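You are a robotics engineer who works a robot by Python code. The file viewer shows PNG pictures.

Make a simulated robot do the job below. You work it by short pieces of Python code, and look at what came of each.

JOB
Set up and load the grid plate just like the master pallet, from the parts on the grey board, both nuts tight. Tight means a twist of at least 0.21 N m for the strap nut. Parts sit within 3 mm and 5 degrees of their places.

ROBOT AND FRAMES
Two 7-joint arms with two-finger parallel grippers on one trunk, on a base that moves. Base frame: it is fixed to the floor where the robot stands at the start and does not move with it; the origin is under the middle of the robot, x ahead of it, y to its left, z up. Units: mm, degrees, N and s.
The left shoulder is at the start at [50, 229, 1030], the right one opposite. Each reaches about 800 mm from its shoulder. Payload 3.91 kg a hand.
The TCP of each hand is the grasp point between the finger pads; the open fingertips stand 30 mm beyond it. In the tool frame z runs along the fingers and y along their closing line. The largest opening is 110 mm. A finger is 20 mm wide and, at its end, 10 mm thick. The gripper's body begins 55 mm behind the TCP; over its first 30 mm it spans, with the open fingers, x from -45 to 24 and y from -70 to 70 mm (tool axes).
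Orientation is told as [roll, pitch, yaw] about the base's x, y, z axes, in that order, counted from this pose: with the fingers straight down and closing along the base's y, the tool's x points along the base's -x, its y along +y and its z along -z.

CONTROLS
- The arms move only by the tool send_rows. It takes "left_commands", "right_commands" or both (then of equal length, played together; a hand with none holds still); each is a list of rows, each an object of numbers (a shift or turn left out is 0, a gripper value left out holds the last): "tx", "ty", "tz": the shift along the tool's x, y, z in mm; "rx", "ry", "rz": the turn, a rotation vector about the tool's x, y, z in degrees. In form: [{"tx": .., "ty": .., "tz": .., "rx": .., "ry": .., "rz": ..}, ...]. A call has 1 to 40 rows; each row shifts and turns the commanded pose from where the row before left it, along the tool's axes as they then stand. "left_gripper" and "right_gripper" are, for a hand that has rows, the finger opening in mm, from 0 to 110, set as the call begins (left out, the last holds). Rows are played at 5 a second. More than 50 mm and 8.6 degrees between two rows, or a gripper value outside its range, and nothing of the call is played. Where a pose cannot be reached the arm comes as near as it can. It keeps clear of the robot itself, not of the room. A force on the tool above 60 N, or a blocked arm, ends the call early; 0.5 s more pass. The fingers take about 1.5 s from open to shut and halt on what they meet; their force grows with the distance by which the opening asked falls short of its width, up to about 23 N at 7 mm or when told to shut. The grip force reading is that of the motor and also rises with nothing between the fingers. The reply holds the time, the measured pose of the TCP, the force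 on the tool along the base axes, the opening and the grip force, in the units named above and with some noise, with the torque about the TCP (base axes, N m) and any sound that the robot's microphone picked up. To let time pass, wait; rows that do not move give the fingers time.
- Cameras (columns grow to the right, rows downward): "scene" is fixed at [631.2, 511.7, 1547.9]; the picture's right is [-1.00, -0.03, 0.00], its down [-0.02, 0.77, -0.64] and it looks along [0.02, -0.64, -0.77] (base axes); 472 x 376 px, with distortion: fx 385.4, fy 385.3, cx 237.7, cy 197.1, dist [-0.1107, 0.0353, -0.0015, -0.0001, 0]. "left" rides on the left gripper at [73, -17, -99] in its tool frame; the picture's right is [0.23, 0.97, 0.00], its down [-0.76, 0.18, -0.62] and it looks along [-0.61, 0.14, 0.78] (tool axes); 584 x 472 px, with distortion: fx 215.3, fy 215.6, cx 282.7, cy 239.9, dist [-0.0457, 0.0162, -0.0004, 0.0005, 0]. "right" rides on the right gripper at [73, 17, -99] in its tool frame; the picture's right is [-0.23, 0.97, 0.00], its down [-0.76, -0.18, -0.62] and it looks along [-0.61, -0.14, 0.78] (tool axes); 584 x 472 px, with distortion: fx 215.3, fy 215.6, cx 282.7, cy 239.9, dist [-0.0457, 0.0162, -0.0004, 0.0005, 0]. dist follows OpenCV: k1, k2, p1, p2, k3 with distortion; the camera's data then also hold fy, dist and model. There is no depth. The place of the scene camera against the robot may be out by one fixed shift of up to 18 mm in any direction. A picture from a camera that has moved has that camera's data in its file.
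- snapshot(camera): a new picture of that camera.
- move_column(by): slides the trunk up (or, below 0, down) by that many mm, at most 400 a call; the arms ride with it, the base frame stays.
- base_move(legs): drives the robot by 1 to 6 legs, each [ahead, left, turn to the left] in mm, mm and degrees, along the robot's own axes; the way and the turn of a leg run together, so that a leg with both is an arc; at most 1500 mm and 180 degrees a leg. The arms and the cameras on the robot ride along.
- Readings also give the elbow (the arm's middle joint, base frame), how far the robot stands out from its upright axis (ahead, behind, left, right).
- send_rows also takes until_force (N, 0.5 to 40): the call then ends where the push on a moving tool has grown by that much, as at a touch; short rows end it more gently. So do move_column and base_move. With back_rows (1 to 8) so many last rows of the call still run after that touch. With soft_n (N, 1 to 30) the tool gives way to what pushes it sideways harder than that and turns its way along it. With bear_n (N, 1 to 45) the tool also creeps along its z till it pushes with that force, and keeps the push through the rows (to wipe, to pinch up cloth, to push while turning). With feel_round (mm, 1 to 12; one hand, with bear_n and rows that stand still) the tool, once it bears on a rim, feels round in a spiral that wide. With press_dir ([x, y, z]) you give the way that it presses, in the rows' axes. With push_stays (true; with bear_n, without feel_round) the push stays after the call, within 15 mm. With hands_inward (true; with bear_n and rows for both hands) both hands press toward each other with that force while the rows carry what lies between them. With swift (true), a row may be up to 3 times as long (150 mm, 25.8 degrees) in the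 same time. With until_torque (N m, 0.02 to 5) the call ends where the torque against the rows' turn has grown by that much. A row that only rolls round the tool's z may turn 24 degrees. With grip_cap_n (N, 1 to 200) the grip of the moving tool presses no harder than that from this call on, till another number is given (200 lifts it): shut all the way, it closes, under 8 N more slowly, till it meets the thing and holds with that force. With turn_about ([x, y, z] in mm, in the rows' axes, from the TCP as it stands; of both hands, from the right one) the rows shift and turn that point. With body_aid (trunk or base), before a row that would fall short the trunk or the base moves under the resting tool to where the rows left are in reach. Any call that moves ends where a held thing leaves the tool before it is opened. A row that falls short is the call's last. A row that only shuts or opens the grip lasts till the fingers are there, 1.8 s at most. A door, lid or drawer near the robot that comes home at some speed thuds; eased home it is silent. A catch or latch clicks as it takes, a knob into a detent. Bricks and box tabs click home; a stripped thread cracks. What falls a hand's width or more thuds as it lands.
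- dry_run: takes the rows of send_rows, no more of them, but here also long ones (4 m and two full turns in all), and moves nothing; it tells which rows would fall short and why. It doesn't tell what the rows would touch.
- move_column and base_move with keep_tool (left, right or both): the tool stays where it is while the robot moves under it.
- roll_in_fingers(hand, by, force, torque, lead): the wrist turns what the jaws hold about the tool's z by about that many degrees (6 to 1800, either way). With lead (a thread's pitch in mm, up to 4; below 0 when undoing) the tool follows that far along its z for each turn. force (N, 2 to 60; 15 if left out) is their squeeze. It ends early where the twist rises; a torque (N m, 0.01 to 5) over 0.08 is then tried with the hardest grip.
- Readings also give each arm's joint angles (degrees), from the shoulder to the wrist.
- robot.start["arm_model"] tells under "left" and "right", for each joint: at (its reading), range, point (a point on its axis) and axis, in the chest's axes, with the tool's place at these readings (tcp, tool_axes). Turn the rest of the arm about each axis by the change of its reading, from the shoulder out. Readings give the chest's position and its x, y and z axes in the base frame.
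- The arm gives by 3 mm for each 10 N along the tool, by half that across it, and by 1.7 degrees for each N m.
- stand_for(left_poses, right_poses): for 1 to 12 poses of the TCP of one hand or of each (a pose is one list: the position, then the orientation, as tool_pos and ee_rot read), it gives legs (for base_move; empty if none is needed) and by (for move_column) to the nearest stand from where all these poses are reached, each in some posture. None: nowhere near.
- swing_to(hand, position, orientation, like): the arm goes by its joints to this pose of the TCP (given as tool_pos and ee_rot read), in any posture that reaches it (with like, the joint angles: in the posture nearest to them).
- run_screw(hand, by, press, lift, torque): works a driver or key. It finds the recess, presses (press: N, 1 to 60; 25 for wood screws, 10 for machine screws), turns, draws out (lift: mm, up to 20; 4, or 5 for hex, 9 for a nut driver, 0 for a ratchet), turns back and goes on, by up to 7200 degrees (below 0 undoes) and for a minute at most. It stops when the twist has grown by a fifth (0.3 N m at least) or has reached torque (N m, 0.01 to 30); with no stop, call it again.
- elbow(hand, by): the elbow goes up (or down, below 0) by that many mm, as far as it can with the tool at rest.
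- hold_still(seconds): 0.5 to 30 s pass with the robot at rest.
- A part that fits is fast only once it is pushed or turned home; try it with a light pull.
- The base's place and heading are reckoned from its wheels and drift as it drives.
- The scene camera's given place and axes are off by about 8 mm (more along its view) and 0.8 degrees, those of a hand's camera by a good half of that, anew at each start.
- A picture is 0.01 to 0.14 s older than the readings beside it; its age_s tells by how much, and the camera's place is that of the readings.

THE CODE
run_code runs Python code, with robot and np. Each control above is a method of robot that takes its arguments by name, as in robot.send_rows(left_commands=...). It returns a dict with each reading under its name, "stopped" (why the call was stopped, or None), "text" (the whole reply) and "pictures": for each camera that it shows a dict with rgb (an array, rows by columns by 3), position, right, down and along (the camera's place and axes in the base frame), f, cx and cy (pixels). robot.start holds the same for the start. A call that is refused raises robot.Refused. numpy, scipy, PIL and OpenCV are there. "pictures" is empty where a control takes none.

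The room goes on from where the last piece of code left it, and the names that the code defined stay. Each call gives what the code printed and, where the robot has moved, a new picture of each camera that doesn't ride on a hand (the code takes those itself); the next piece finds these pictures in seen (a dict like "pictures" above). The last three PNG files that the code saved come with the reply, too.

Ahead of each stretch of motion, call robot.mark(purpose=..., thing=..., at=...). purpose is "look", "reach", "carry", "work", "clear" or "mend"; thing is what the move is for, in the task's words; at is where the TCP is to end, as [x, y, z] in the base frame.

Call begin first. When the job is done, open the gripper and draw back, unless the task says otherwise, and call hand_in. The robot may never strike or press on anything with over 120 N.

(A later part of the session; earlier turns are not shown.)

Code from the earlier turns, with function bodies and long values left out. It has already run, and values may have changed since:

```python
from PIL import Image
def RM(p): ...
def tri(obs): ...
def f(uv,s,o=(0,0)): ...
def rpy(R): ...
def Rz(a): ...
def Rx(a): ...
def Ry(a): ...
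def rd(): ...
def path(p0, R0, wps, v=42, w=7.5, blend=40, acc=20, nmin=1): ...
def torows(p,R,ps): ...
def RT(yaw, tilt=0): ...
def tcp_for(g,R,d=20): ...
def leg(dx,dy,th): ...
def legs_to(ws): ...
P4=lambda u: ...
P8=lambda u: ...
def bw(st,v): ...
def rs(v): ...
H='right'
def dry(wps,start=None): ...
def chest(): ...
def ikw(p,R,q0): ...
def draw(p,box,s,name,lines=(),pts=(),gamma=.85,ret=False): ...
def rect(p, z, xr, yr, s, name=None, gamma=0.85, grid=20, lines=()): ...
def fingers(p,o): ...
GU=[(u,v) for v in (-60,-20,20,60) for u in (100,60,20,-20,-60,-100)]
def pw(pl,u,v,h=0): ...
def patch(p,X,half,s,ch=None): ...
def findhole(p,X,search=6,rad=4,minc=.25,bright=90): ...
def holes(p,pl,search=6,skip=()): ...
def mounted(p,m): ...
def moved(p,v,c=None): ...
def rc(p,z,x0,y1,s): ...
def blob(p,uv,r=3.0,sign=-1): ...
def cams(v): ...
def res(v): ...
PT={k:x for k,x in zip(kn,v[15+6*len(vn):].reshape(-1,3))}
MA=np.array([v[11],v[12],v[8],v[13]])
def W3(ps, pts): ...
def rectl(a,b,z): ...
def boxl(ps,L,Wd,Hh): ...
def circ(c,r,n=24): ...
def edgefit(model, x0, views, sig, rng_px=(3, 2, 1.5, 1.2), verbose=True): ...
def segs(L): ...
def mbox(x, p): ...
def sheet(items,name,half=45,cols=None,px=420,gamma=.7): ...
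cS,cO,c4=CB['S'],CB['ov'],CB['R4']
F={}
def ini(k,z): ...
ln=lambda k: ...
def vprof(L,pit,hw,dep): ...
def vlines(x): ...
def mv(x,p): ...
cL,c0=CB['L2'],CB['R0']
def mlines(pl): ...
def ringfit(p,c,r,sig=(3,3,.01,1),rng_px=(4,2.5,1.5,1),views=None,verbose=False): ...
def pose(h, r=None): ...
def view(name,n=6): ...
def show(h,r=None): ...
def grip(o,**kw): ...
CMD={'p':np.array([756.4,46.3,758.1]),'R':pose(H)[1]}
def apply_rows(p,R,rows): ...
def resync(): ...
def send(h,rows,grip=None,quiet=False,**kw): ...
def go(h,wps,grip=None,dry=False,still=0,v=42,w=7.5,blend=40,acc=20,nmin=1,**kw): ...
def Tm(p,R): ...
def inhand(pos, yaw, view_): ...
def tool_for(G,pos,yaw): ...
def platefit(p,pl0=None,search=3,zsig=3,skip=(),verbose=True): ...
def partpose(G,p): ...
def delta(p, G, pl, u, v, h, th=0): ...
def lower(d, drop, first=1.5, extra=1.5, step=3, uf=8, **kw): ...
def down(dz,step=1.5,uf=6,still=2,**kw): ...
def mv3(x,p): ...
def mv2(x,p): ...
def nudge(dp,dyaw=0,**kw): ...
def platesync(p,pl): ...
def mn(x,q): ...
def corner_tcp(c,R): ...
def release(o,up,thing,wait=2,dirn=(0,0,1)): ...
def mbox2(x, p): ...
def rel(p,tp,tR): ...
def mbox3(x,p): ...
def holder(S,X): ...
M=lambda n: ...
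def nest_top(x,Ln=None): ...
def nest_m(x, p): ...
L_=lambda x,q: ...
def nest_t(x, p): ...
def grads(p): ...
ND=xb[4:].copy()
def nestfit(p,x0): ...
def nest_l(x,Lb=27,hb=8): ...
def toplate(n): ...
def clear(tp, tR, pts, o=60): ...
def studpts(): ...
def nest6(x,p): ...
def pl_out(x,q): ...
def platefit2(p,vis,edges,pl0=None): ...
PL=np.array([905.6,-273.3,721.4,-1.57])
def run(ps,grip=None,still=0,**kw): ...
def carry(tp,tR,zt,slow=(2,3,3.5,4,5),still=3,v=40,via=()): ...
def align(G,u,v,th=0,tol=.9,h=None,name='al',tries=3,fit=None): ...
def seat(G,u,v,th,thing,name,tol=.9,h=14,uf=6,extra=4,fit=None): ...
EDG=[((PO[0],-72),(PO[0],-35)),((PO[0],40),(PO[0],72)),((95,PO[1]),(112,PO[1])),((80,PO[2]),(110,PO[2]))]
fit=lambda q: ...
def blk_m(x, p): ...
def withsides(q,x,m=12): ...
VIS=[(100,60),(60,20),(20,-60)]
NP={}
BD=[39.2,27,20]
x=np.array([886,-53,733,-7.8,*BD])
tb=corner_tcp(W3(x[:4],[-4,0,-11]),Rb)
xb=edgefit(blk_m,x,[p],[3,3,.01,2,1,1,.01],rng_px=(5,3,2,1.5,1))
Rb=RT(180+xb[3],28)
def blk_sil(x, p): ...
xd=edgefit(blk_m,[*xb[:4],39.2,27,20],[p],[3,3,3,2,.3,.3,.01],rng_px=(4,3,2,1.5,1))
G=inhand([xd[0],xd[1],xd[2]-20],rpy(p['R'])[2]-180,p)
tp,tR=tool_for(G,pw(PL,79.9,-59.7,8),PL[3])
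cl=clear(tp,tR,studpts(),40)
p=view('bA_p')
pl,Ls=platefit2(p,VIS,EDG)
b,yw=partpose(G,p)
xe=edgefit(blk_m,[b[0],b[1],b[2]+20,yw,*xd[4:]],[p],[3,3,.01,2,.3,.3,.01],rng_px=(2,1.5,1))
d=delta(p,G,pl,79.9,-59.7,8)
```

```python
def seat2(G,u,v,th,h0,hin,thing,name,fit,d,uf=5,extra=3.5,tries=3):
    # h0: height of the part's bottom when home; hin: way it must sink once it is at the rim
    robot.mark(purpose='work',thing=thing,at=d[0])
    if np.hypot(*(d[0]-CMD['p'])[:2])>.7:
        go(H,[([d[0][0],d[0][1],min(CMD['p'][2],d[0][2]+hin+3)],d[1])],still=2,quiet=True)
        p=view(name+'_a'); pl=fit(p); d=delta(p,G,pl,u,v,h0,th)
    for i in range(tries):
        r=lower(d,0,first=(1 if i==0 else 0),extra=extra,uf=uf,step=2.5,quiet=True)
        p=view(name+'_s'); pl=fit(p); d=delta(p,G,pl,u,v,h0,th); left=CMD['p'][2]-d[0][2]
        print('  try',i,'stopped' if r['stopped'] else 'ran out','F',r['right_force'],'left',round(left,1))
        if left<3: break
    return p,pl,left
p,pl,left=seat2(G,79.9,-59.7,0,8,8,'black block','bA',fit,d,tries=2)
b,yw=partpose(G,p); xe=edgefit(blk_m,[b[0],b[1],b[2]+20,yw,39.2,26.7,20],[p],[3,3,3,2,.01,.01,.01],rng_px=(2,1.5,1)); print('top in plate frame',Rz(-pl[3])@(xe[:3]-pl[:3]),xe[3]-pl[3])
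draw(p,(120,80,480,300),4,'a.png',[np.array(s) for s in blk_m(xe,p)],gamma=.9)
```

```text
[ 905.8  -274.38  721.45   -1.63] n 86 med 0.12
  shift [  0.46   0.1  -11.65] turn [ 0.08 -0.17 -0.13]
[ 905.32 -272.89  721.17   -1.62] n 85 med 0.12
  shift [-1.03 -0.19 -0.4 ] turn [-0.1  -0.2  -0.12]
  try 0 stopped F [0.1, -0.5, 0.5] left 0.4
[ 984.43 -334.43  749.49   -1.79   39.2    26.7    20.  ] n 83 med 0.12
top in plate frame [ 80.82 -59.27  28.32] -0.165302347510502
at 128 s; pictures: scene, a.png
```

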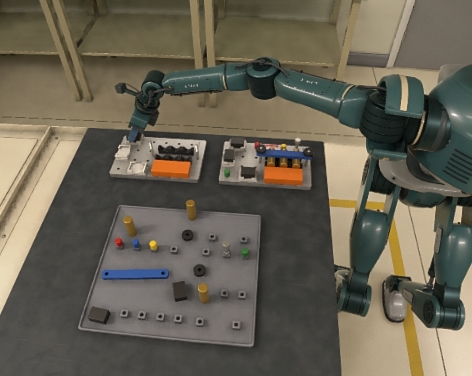

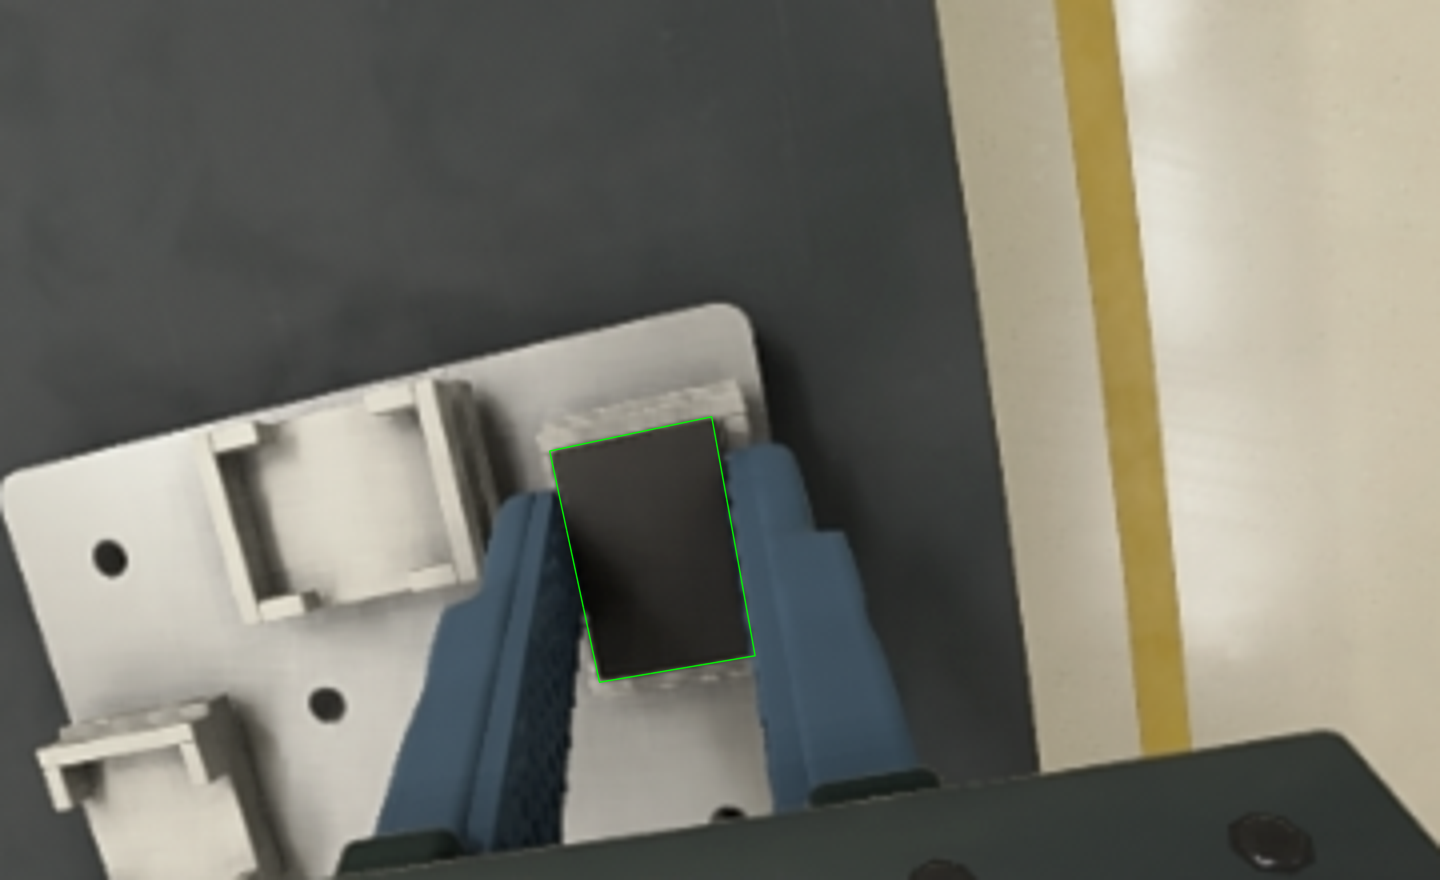

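```python
platesync(p,pl)
def cyl_m(c,r,h0,h1,q,top=True):
    # outline of an upright cylinder as seen from q
    c=np.array(c[:3],float); d=q['position'][:2]-c[:2]; D=np.linalg.norm(d); out=[]
    if top: out+=segs(circ(c+[0,0,h1],r,20))
    a0=np.arctan2(d[1],d[0]); da=np.arccos(min(1,r/D)) if D>r else 0
    P=lambda a,h:c+[r*np.cos(a),r*np.sin(a),h]
    out+=[(P(a0+s*da,h0),P(a0+s*da,h1)) for s in(-1,1)]
    out+=segs([P(a,h0) for a in np.linspace(a0-da,a0+da,9)])
    return out
def steel_m(x,q): # x,y,zbot,rh,H,hh,rc,hc
    return cyl_m(x,x[3],x[4]-x[5],x[4],q)+cyl_m(x,x[6],0,x[7],q,False)
qs=[M('vA_g0'),M('vB_h'),c4,cS]
xs=edgefit(steel_m,[666.3,50.3,725.3,8.5,45.5,10,8,12],[qs[0],c4,cS],[2,2,.3,1,2,3,1,3],rng_px=(3,2,1.5,1))
sheet([(q,xs[:3]+[0,0,22],[np.array(s) for s in steel_m(xs,q)]) for q in qs]+[(q,xs[:3]+[0,0,22],[]) for q in qs],'a.png',half=32,px=380,cols=4,gamma=.9)
```

```text
synced [ 976.22 -334.93  770.31]
[666.59  50.41 725.41   8.96  45.39   0.12   8.71  12.  ] n 89 med 0.14
at 128 s; pictures: a.png
```

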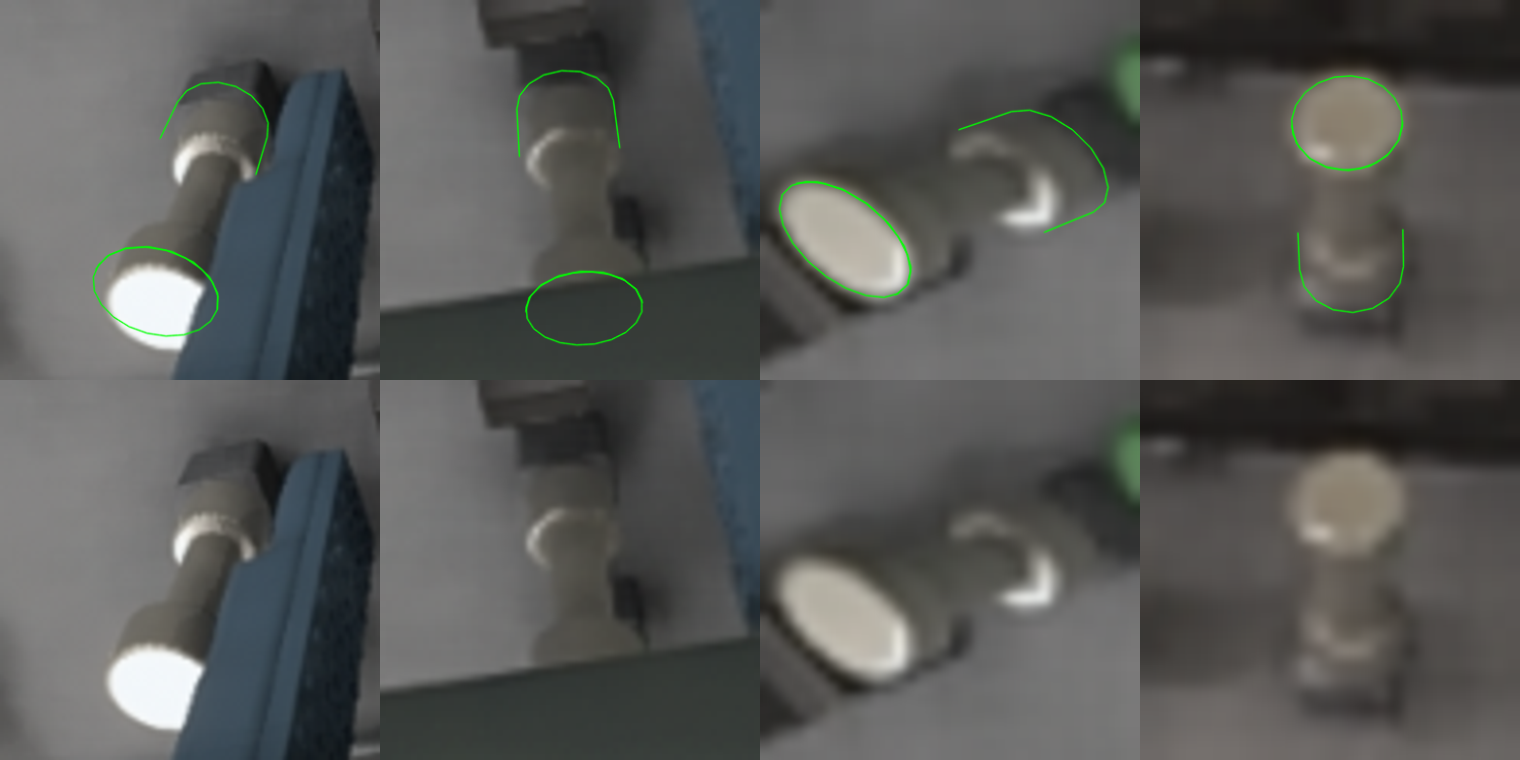

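```python
release(36,30,'black block')
Rs=RT(178.5,22); top=np.array([665.8,49.8,770.8]); ts=corner_tcp(top+[-3,0,-16],Rs)
tpl=corner_tcp(pw(PL,-100,-60,45.3)+[-3,0,-16],Rs)
go(H,[(CMD['p']+[-10,10,55],CMD['R']),(ts+[10,-15,60],Rs),(ts,Rs),(ts+[0,0,70],Rs),(tpl+[0,0,70],Rs),(tpl,Rs)],dry=True)
robot.mark(purpose='reach',thing='steel rest pin',at=ts)
go(H,[(CMD['p']+[-10,10,48],CMD['R']),(ts+[10,-15,62],Rs),(ts+[0,0,26],Rs)],grip=34,still=2,blend=28)
p=view('sp_h')
xs=ringfit(p,top,8.5,(4,4,.01,1),(5,3,2,1.5,1),verbose=True)
draw(p,(160,60,420,290),4,'a.png',[circ(xs[:3],xs[3])]+fingers(p,34),gamma=.9)
```

```text
29 right hand would fall short: row 22, 23, 24, 25, 26 (row 22: joint 2 at its end (1 is at the shoulder); short by 7.0 mm and 0.0 degrees; another posture of the arm reaches the last pose; with body_aid the robot looks for a place from which the rows are in reach)
t 133.3 pos [660.54  49.12 808.77] read [661.6, 49.3, 810.7] rot [  0.29  22.21 178.43] F [0.0, -0.4, 0.2] T [0.0, 0.0, 0.0] open 33.6 grip 0.0 
  q [60.6, 108.4, -76.4, 126.5, -113.3, 79.3, 108.3] elb [626.1, -230.6, 1075.2] chz 1030.6 stop None
  err [-0.3  -0.73 -3.58] [-0.27 -0.2  -0.18] 
[665.64  49.29 770.8    8.6 ] n 18 med 0.15
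at 133 s; pictures: scene, a.png
```

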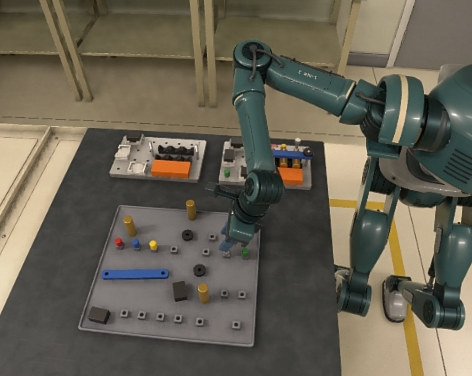

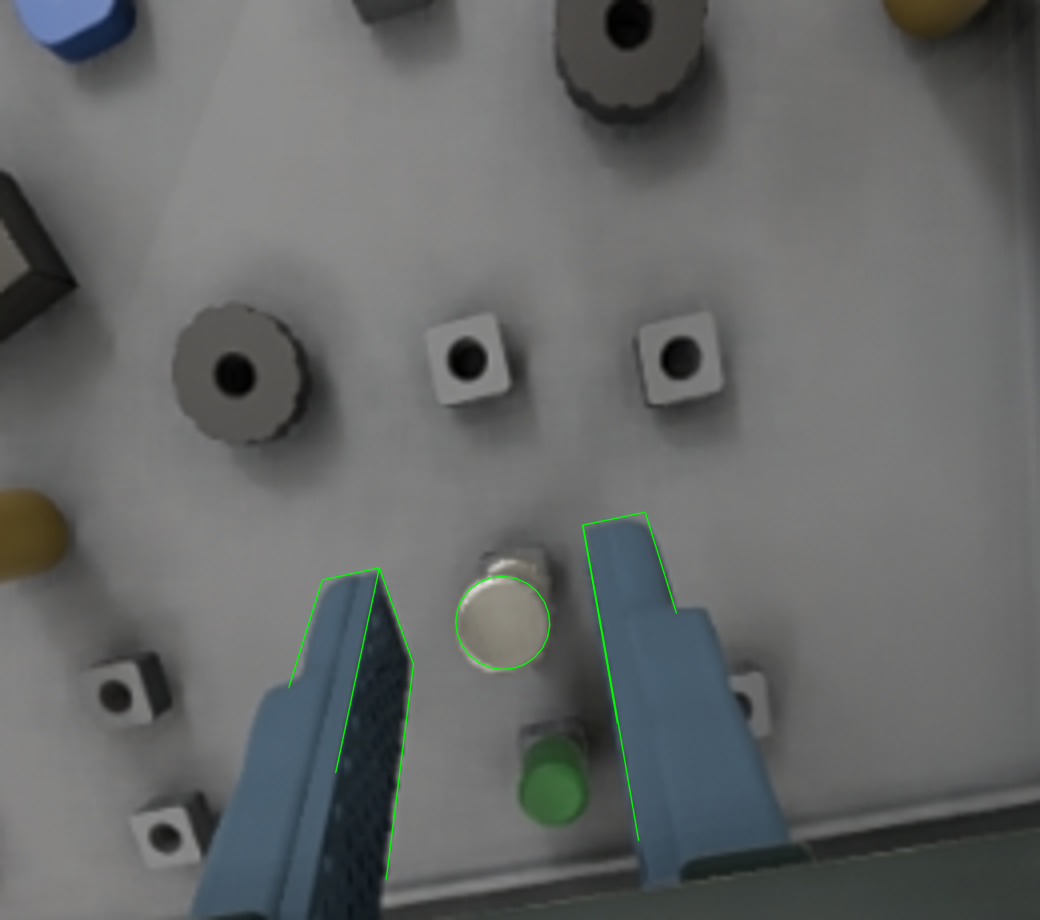

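```python
go(H,[rel(p,corner_tcp(xs[:3]+[-3,0,-16],Rs),Rs)],grip=26,still=2,quiet=True)
p=view('sp_g0'); xs=ringfit(p,xs[:3],8.6,(4,4,.01,1),(4,3,2,1.5,1),verbose=True)
e=Rz(1.5)@(p['tcp']+p['R']@[-10,0,30]-xs[:3]); print('corner vs top',e)
if abs(e[1])>1: nudge(Rz(-1.5)@[0,-e[1]-.3*np.sign(e[1])*0,0],quiet=True)
grip(0); p=view('sp_g1'); xs=ringfit(p,xs[:3],8.6,(4,4,.01,1),(3,2,1.5,1),verbose=True)
resync()
G=inhand([xs[0],xs[1],725.4],0,p); print(G[:3,3])
for th in (-30,-45,-60,-90):
    tp,tR=tool_for(G,pw(PL,-100,-60,0),th); print(th,clear(tp,tR,studpts(),26).min(),end=' ')
    go(H,[(CMD['p']+[0,0,70],CMD['R']),(tp+[0,0,75],tR),(tp,tR)],dry=True)
draw(p,(235,150,335,260),8,'a.png',[circ(xs[:3],xs[3])],gamma=.9)
```

```text
shift [  0.14   0.23 -22.41] turn [0.27 0.2  0.18]
[666.66  49.16 770.8    8.59] n 38 med 0.12
corner vs top [ -3.9    0.67 -14.68]
t 134.8 pos [661.08  50.07 787.14] read [660.8, 50.2, 787.3] rot [ -0.28  21.99 178.33] F [-0.2, 0.2, -0.6] T [0.01, -0.05, -0.03] open 16.9 grip 23.1 
  q [58.7, 107.2, -79.2, 125.8, -116.3, 75.7, 110.7] elb [628.9, -224.0, 1071.3] chz 1030.6 stop None
  err [ 0.11  0.   -2.8 ] [-0.01 -0.2  -0.24] 
[666.62  50.99 770.8    8.54] n 36 med 0.23
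[-18.02  -0.79  59.32]
-30 32.16852241875069 15 right hand would fall short: row 10, 12, 13, 14, 15 (row 10: joint 2, 6 at its end (1 is at the shoulder); short by 30.0 mm and 2.0 degrees; another posture of the arm reaches the last pose; with body_aid the robot looks for a place from which the rows are in reach)
-45 34.967702544199966 15 every row is in reach
-60 34.596710278913754 15 every row is in reach
-90 35.033004434910964 17 every row is in reach
at 135 s; pictures: scene, a.png
```

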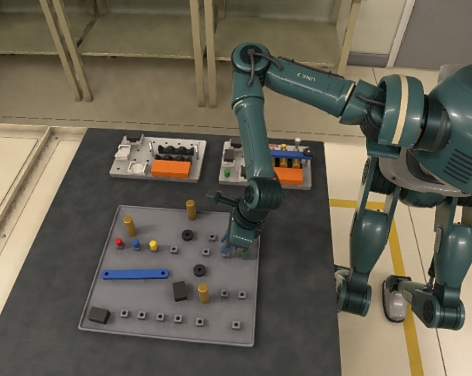

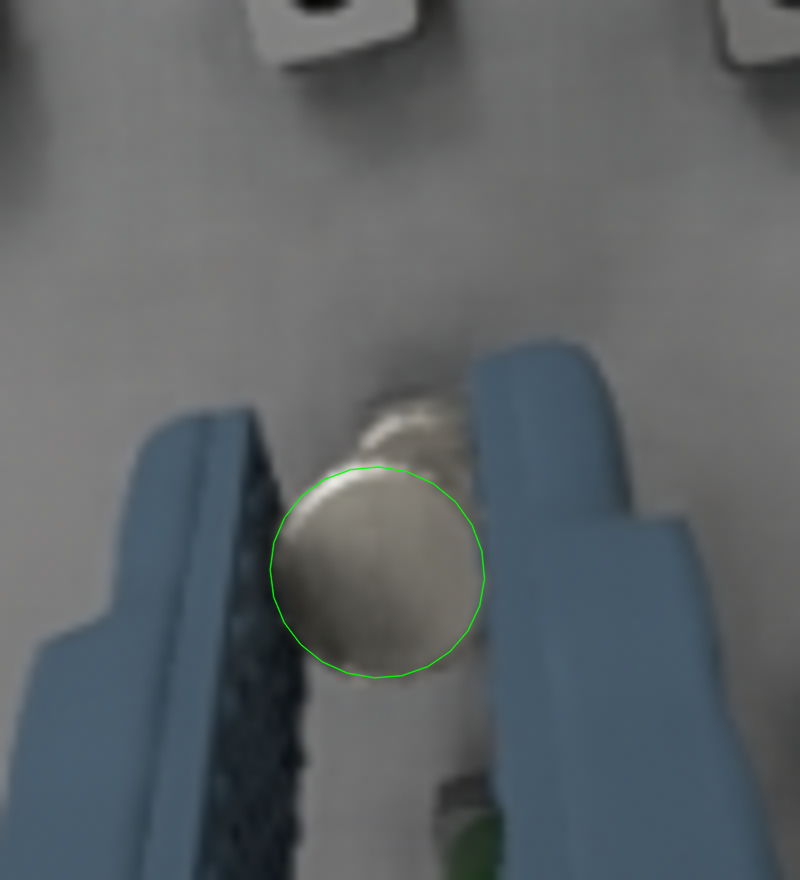

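```python
G[1,3]=-.3; th=-60
tp,tR=tool_for(G,pw(PL,-100,-60,0),th)
robot.mark(purpose='carry',thing='steel rest pin',at=tp)
carry(tp+[0,0,17],tR,862)
p=view('sp_p'); pl=platefit(p,search=4); b,yw=partpose(G,p); print(b,yw, list(p['holes']))
xs=ringfit(p,b+[0,0,45.4],8.8,(4,4,.01,.1),(3,2,1.5,1),verbose=True)
draw(p,(100,20,480,300),3,'a.png',[circ(pw(pl,u,v),4) for u,v in GU]+[(circ(b,8),(255,0,255)),(circ(b+[0,0,14],8),(255,0,255)),(circ(b+[0,0,45.4],9),(255,0,255))],gamma=.9)
a=draw(p,(245,170,315,250),9,'',[],gamma=.9,ret=True); b_=draw(M('sp_g1'),(245,170,315,250),9,'',[],gamma=.9,ret=True); Image.fromarray(np.hstack([a,b_])).save('b.png')
```

```text
t 139.7 pos [ 801.72 -324.17  801.3 ] read [802.1, -323.7, 801.9] rot [ -0.32  22.1  118.64] F [-0.2, -0.7, -0.9] T [0.01, -0.06, 0.01] open 16.8 grip 22.7 
  q [75.4, 142.4, -102.4, 92.3, -102.2, 69.9, 98.3] elb [509.6, -379.9, 1083.9] chz 1029.6 stop None
  err [0.86 1.8  1.16] [-0.07 -0.08  0.33] 
plate [ 906.7  -273.39  721.38   -1.55] n 7 med px 0.04
[ 804.97 -328.79  739.57] -59.67241651598612 [(20, -60), (-20, -60), (-60, -60), (60, -20), (20, -20), (60, 20), (100, 60)]
[ 805.02 -328.37  784.97    8.71] n 35 med 0.23
at 140 s; pictures: scene, a.png, b.png
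```

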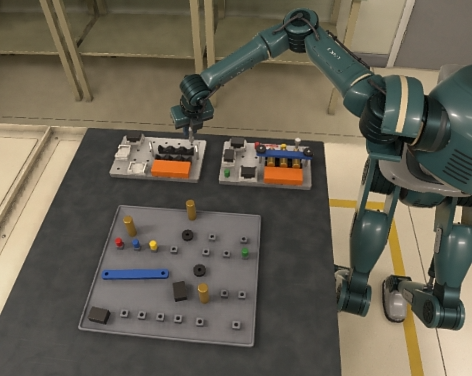

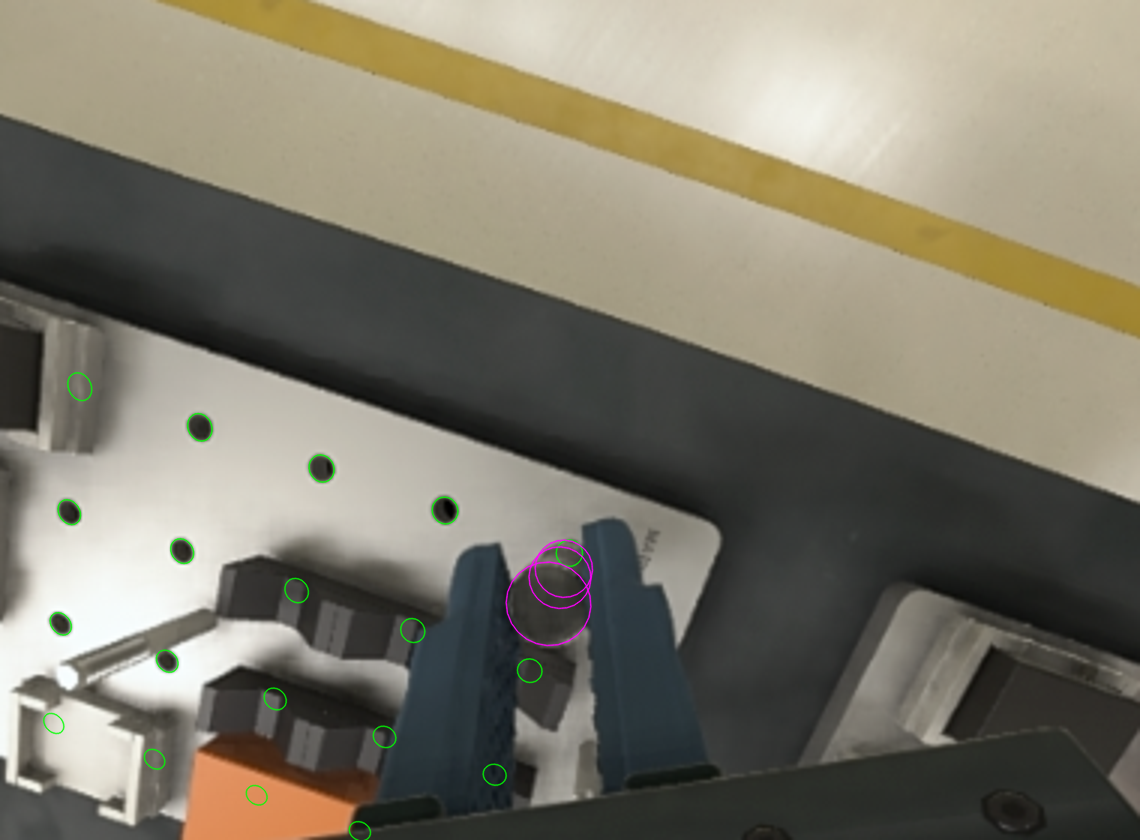

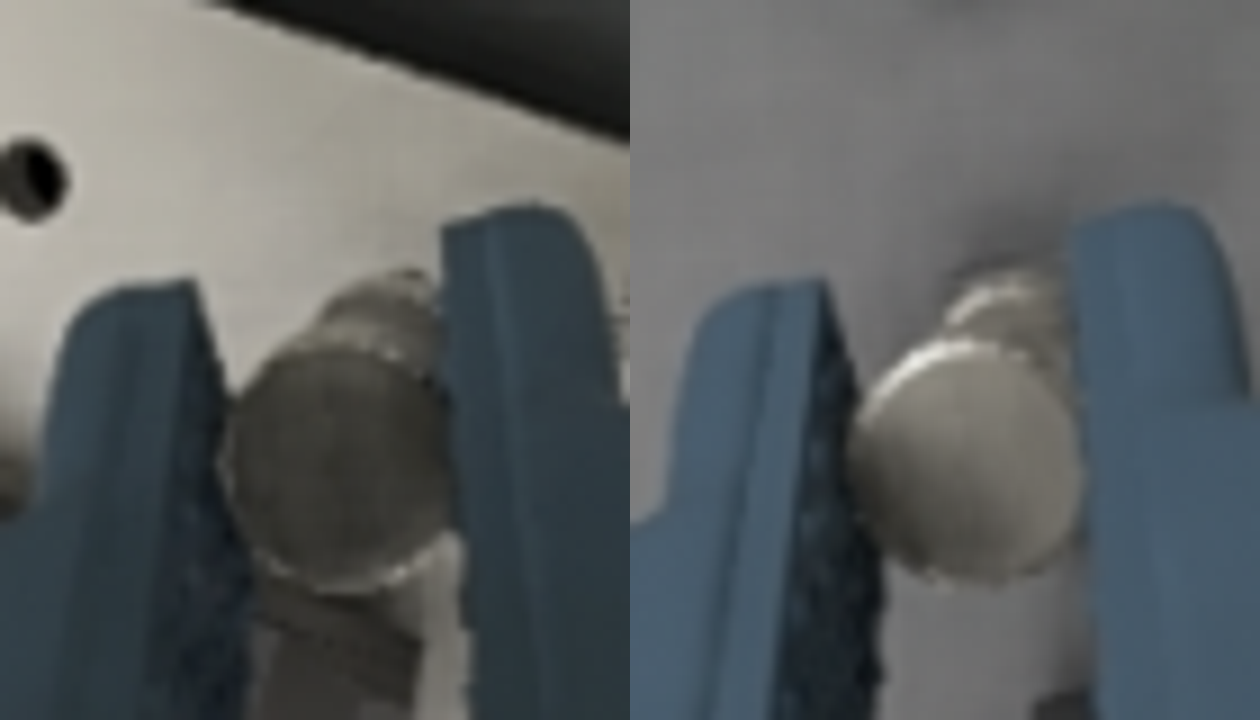

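```python
fit0=lambda q: platefit(q,search=4,verbose=False)
th_=yw-pl[3]
d=delta(p,G,pl,-100,-60,0,th_)
p,pl,left=seat2(G,-100,-60,th_,0,8,'steel rest pin','sp',fit0,d,tries=2)
b,yw=partpose(G,p)
draw(p,(150,100,400,290),5,'a.png',[(circ(b+[0,0,45.4],9),(255,0,255))],gamma=.9)
```

```text
shift [  0.23  -1.95 -18.18] turn [ 0.07  0.08 -0.  ]
  shift [  0.39  -0.16 -10.53] turn [0.15 0.14 0.02]
  shift [-1.    0.67  0.72] turn [ 0.18 -0.34  0.01]
  try 0 ran out F [-0.6, 0.9, 3.8] left -0.7
at 142 s; pictures: scene, a.png
```

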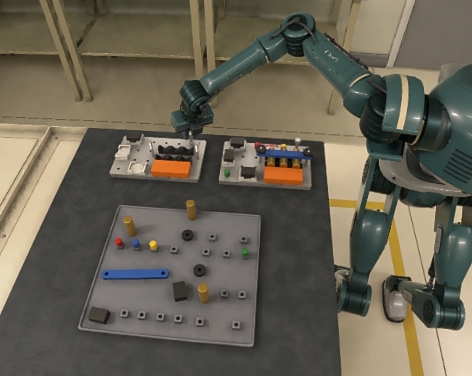

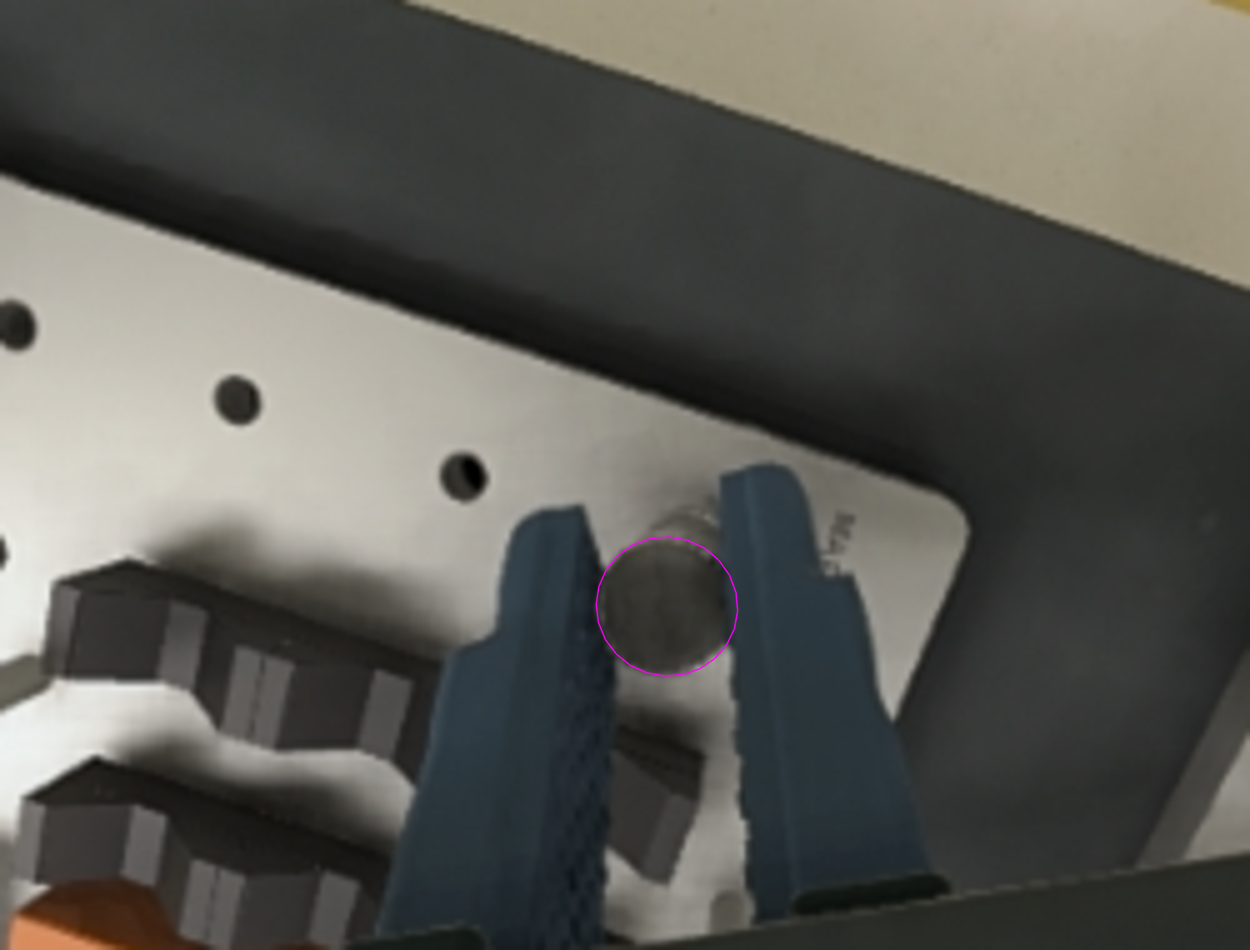

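```python
def rod_up(x,q): return cyl_m([x[0],x[1],x[2]-x[4]],x[3],0,x[4],q)
RD_={}
for k,ns in (('cylA',['vB_h','ov']),('cylB',['bA_h','ov']),('cylC',['or_h','or_l','nA_h','vB_h'])):
    xs=[edgefit(rod_up,[*PT[k],11,64],[M(n)],[3,3,.01,1,3],rng_px=(4,3,2,1.5,1)) for n in ns]; RD_[k]=np.mean(xs,0)
print(RD_)
def rod_h(c,ax,r,L,q,ends=(0,1)):
    c=np.array(c,float); ax=np.array(ax,float); e1=np.cross(ax,[0,0,1.]); e1/=np.linalg.norm(e1); e2=np.cross(e1,ax)
    d=q['position']-c; dp=np.array([d@e1,d@e2]); a0=np.arctan2(dp[1],dp[0]); da=np.arccos(r/np.linalg.norm(dp))
    P=lambda a,s:c+ax*s+r*(np.cos(a)*e1+np.sin(a)*e2)
    out=[(P(a0+s*da,-L/2),P(a0+s*da,L/2)) for s in(-1,1)]
    for e in ends: out+=segs([P(a,(e-.5)*L) for a in np.linspace(a0-da,a0+da,11)])
    return out
def mrods(q,vc,ha,pl=MA,r=11,L=64): return [np.array(s) for u in(-24,-60,-96) for s in rod_h(pw(pl,u,vc,ha),Rz(pl[3])@[0,1,0],r,L,q)]
a=draw(cL,(280,115,420,235),6,'',mrods(cL,1.5,25.5),ret=True); b_=draw(c0,(220,195,290,255),12,'',mrods(c0,1.5,25.5),ret=True)
Image.fromarray(np.hstack([a,b_])).save('a.png')
draw(cS,(255,135,315,190),16,'b.png',mrods(cS,1.5,25.5))
```

```text
[765.13 -60.72 776.82  11.07  62.86] n 107 med 0.12
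[766.41 -59.61 776.82  10.66  64.68] n 28 med 0.12
[914.57   0.66 777.84  10.26  64.6 ] n 84 med 0.19
[912.91   1.33 777.84  10.53  62.28] n 41 med 0.07
[706.99 169.69 777.21  10.33  63.65] n 71 med 0.22
[708.66 169.6  777.21  10.42  67.45] n 70 med 0.14
[707.97 170.71 777.21   9.81  86.58] n 50 med 0.21
[707.04 169.74 777.21  10.95  62.41] n 64 med 0.11
{'cylA': array([765.77, -60.16, 776.82,  10.86,  63.77]), 'cylB': array([913.74,   1.  , 777.84,  10.39,  63.44]), 'cylC': array([707.66, 169.94, 777.21,  10.38,  70.02])}
at 142 s; pictures: a.png, b.png
```

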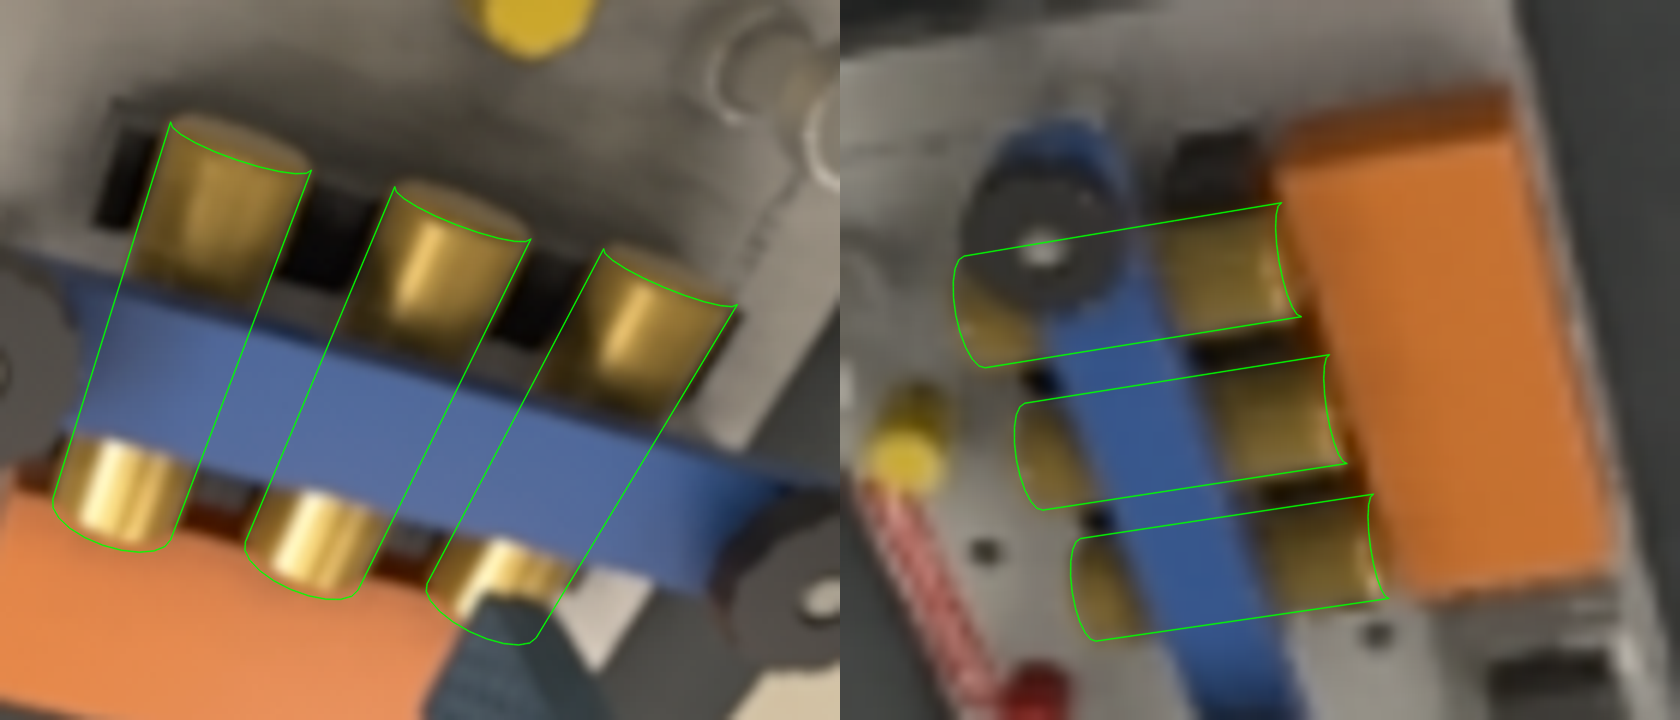

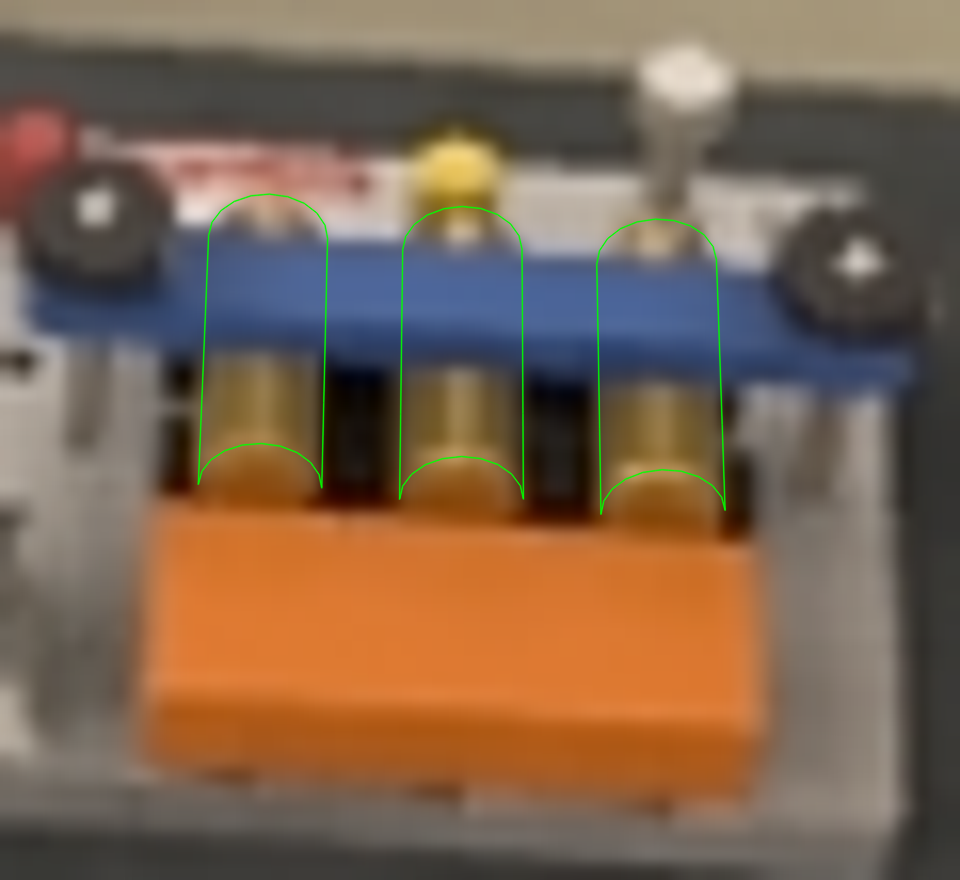

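```python
def toolcam(n,shift):
    q=M(n); w=dict(q); w['position']=q['R'].T@(q['position']-q['tcp'])-[0,shift,0]; w['right'],w['down'],w['along']=(q['R'].T@RM(q)).T; return w
a=draw(M('vB_g0'),(200,175,380,290),8,'',[],gamma=.7,ret=True); Image.fromarray(a).save('a.png')
a=draw(M('or_h'),(130,165,440,300),5,'',[],gamma=.6,ret=True); Image.fromarray(a).save('b.png')
print('R step',tri([(toolcam('vB_g0',14.8),f((655,612),4,(170,60))),(toolcam('ov',55),f((425,228),7,(350,165))),(toolcam('or_h',32.3),f((922,622),3,(60,0)))]))
print('L step',tri([(toolcam('vB_g0',-14.8),f((236,686),4,(170,60))),(toolcam('ov',-55),f((268,315),7,(130,200))),(toolcam('or_h',-32.3),f((425,713),3,(60,0)))]))
print('R step in',tri([(toolcam('vB_g0',14.8),f((620,615),4,(170,60))),(toolcam('ov',55),f((345,230),7,(350,165))),(toolcam('or_h',32.3),f((890,622),3,(60,0)))]))
```

```text
R step (array([ 8.18, 14.88,  1.74]), [array([0.1, 0.4]), array([ 0., -0.]), array([-0.1, -0.4])])
L step (array([  6.9 , -16.11,   4.29]), [array([0.2, 1.3]), array([-0.5, -1.5]), array([0.4, 0.3])])
R step in (array([ 7.27, 10.36,  4.62]), [array([-0.3, -0.2]), array([-0.2,  0.3]), array([ 0.4, -0. ])])
at 142 s; pictures: a.png, b.png
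```

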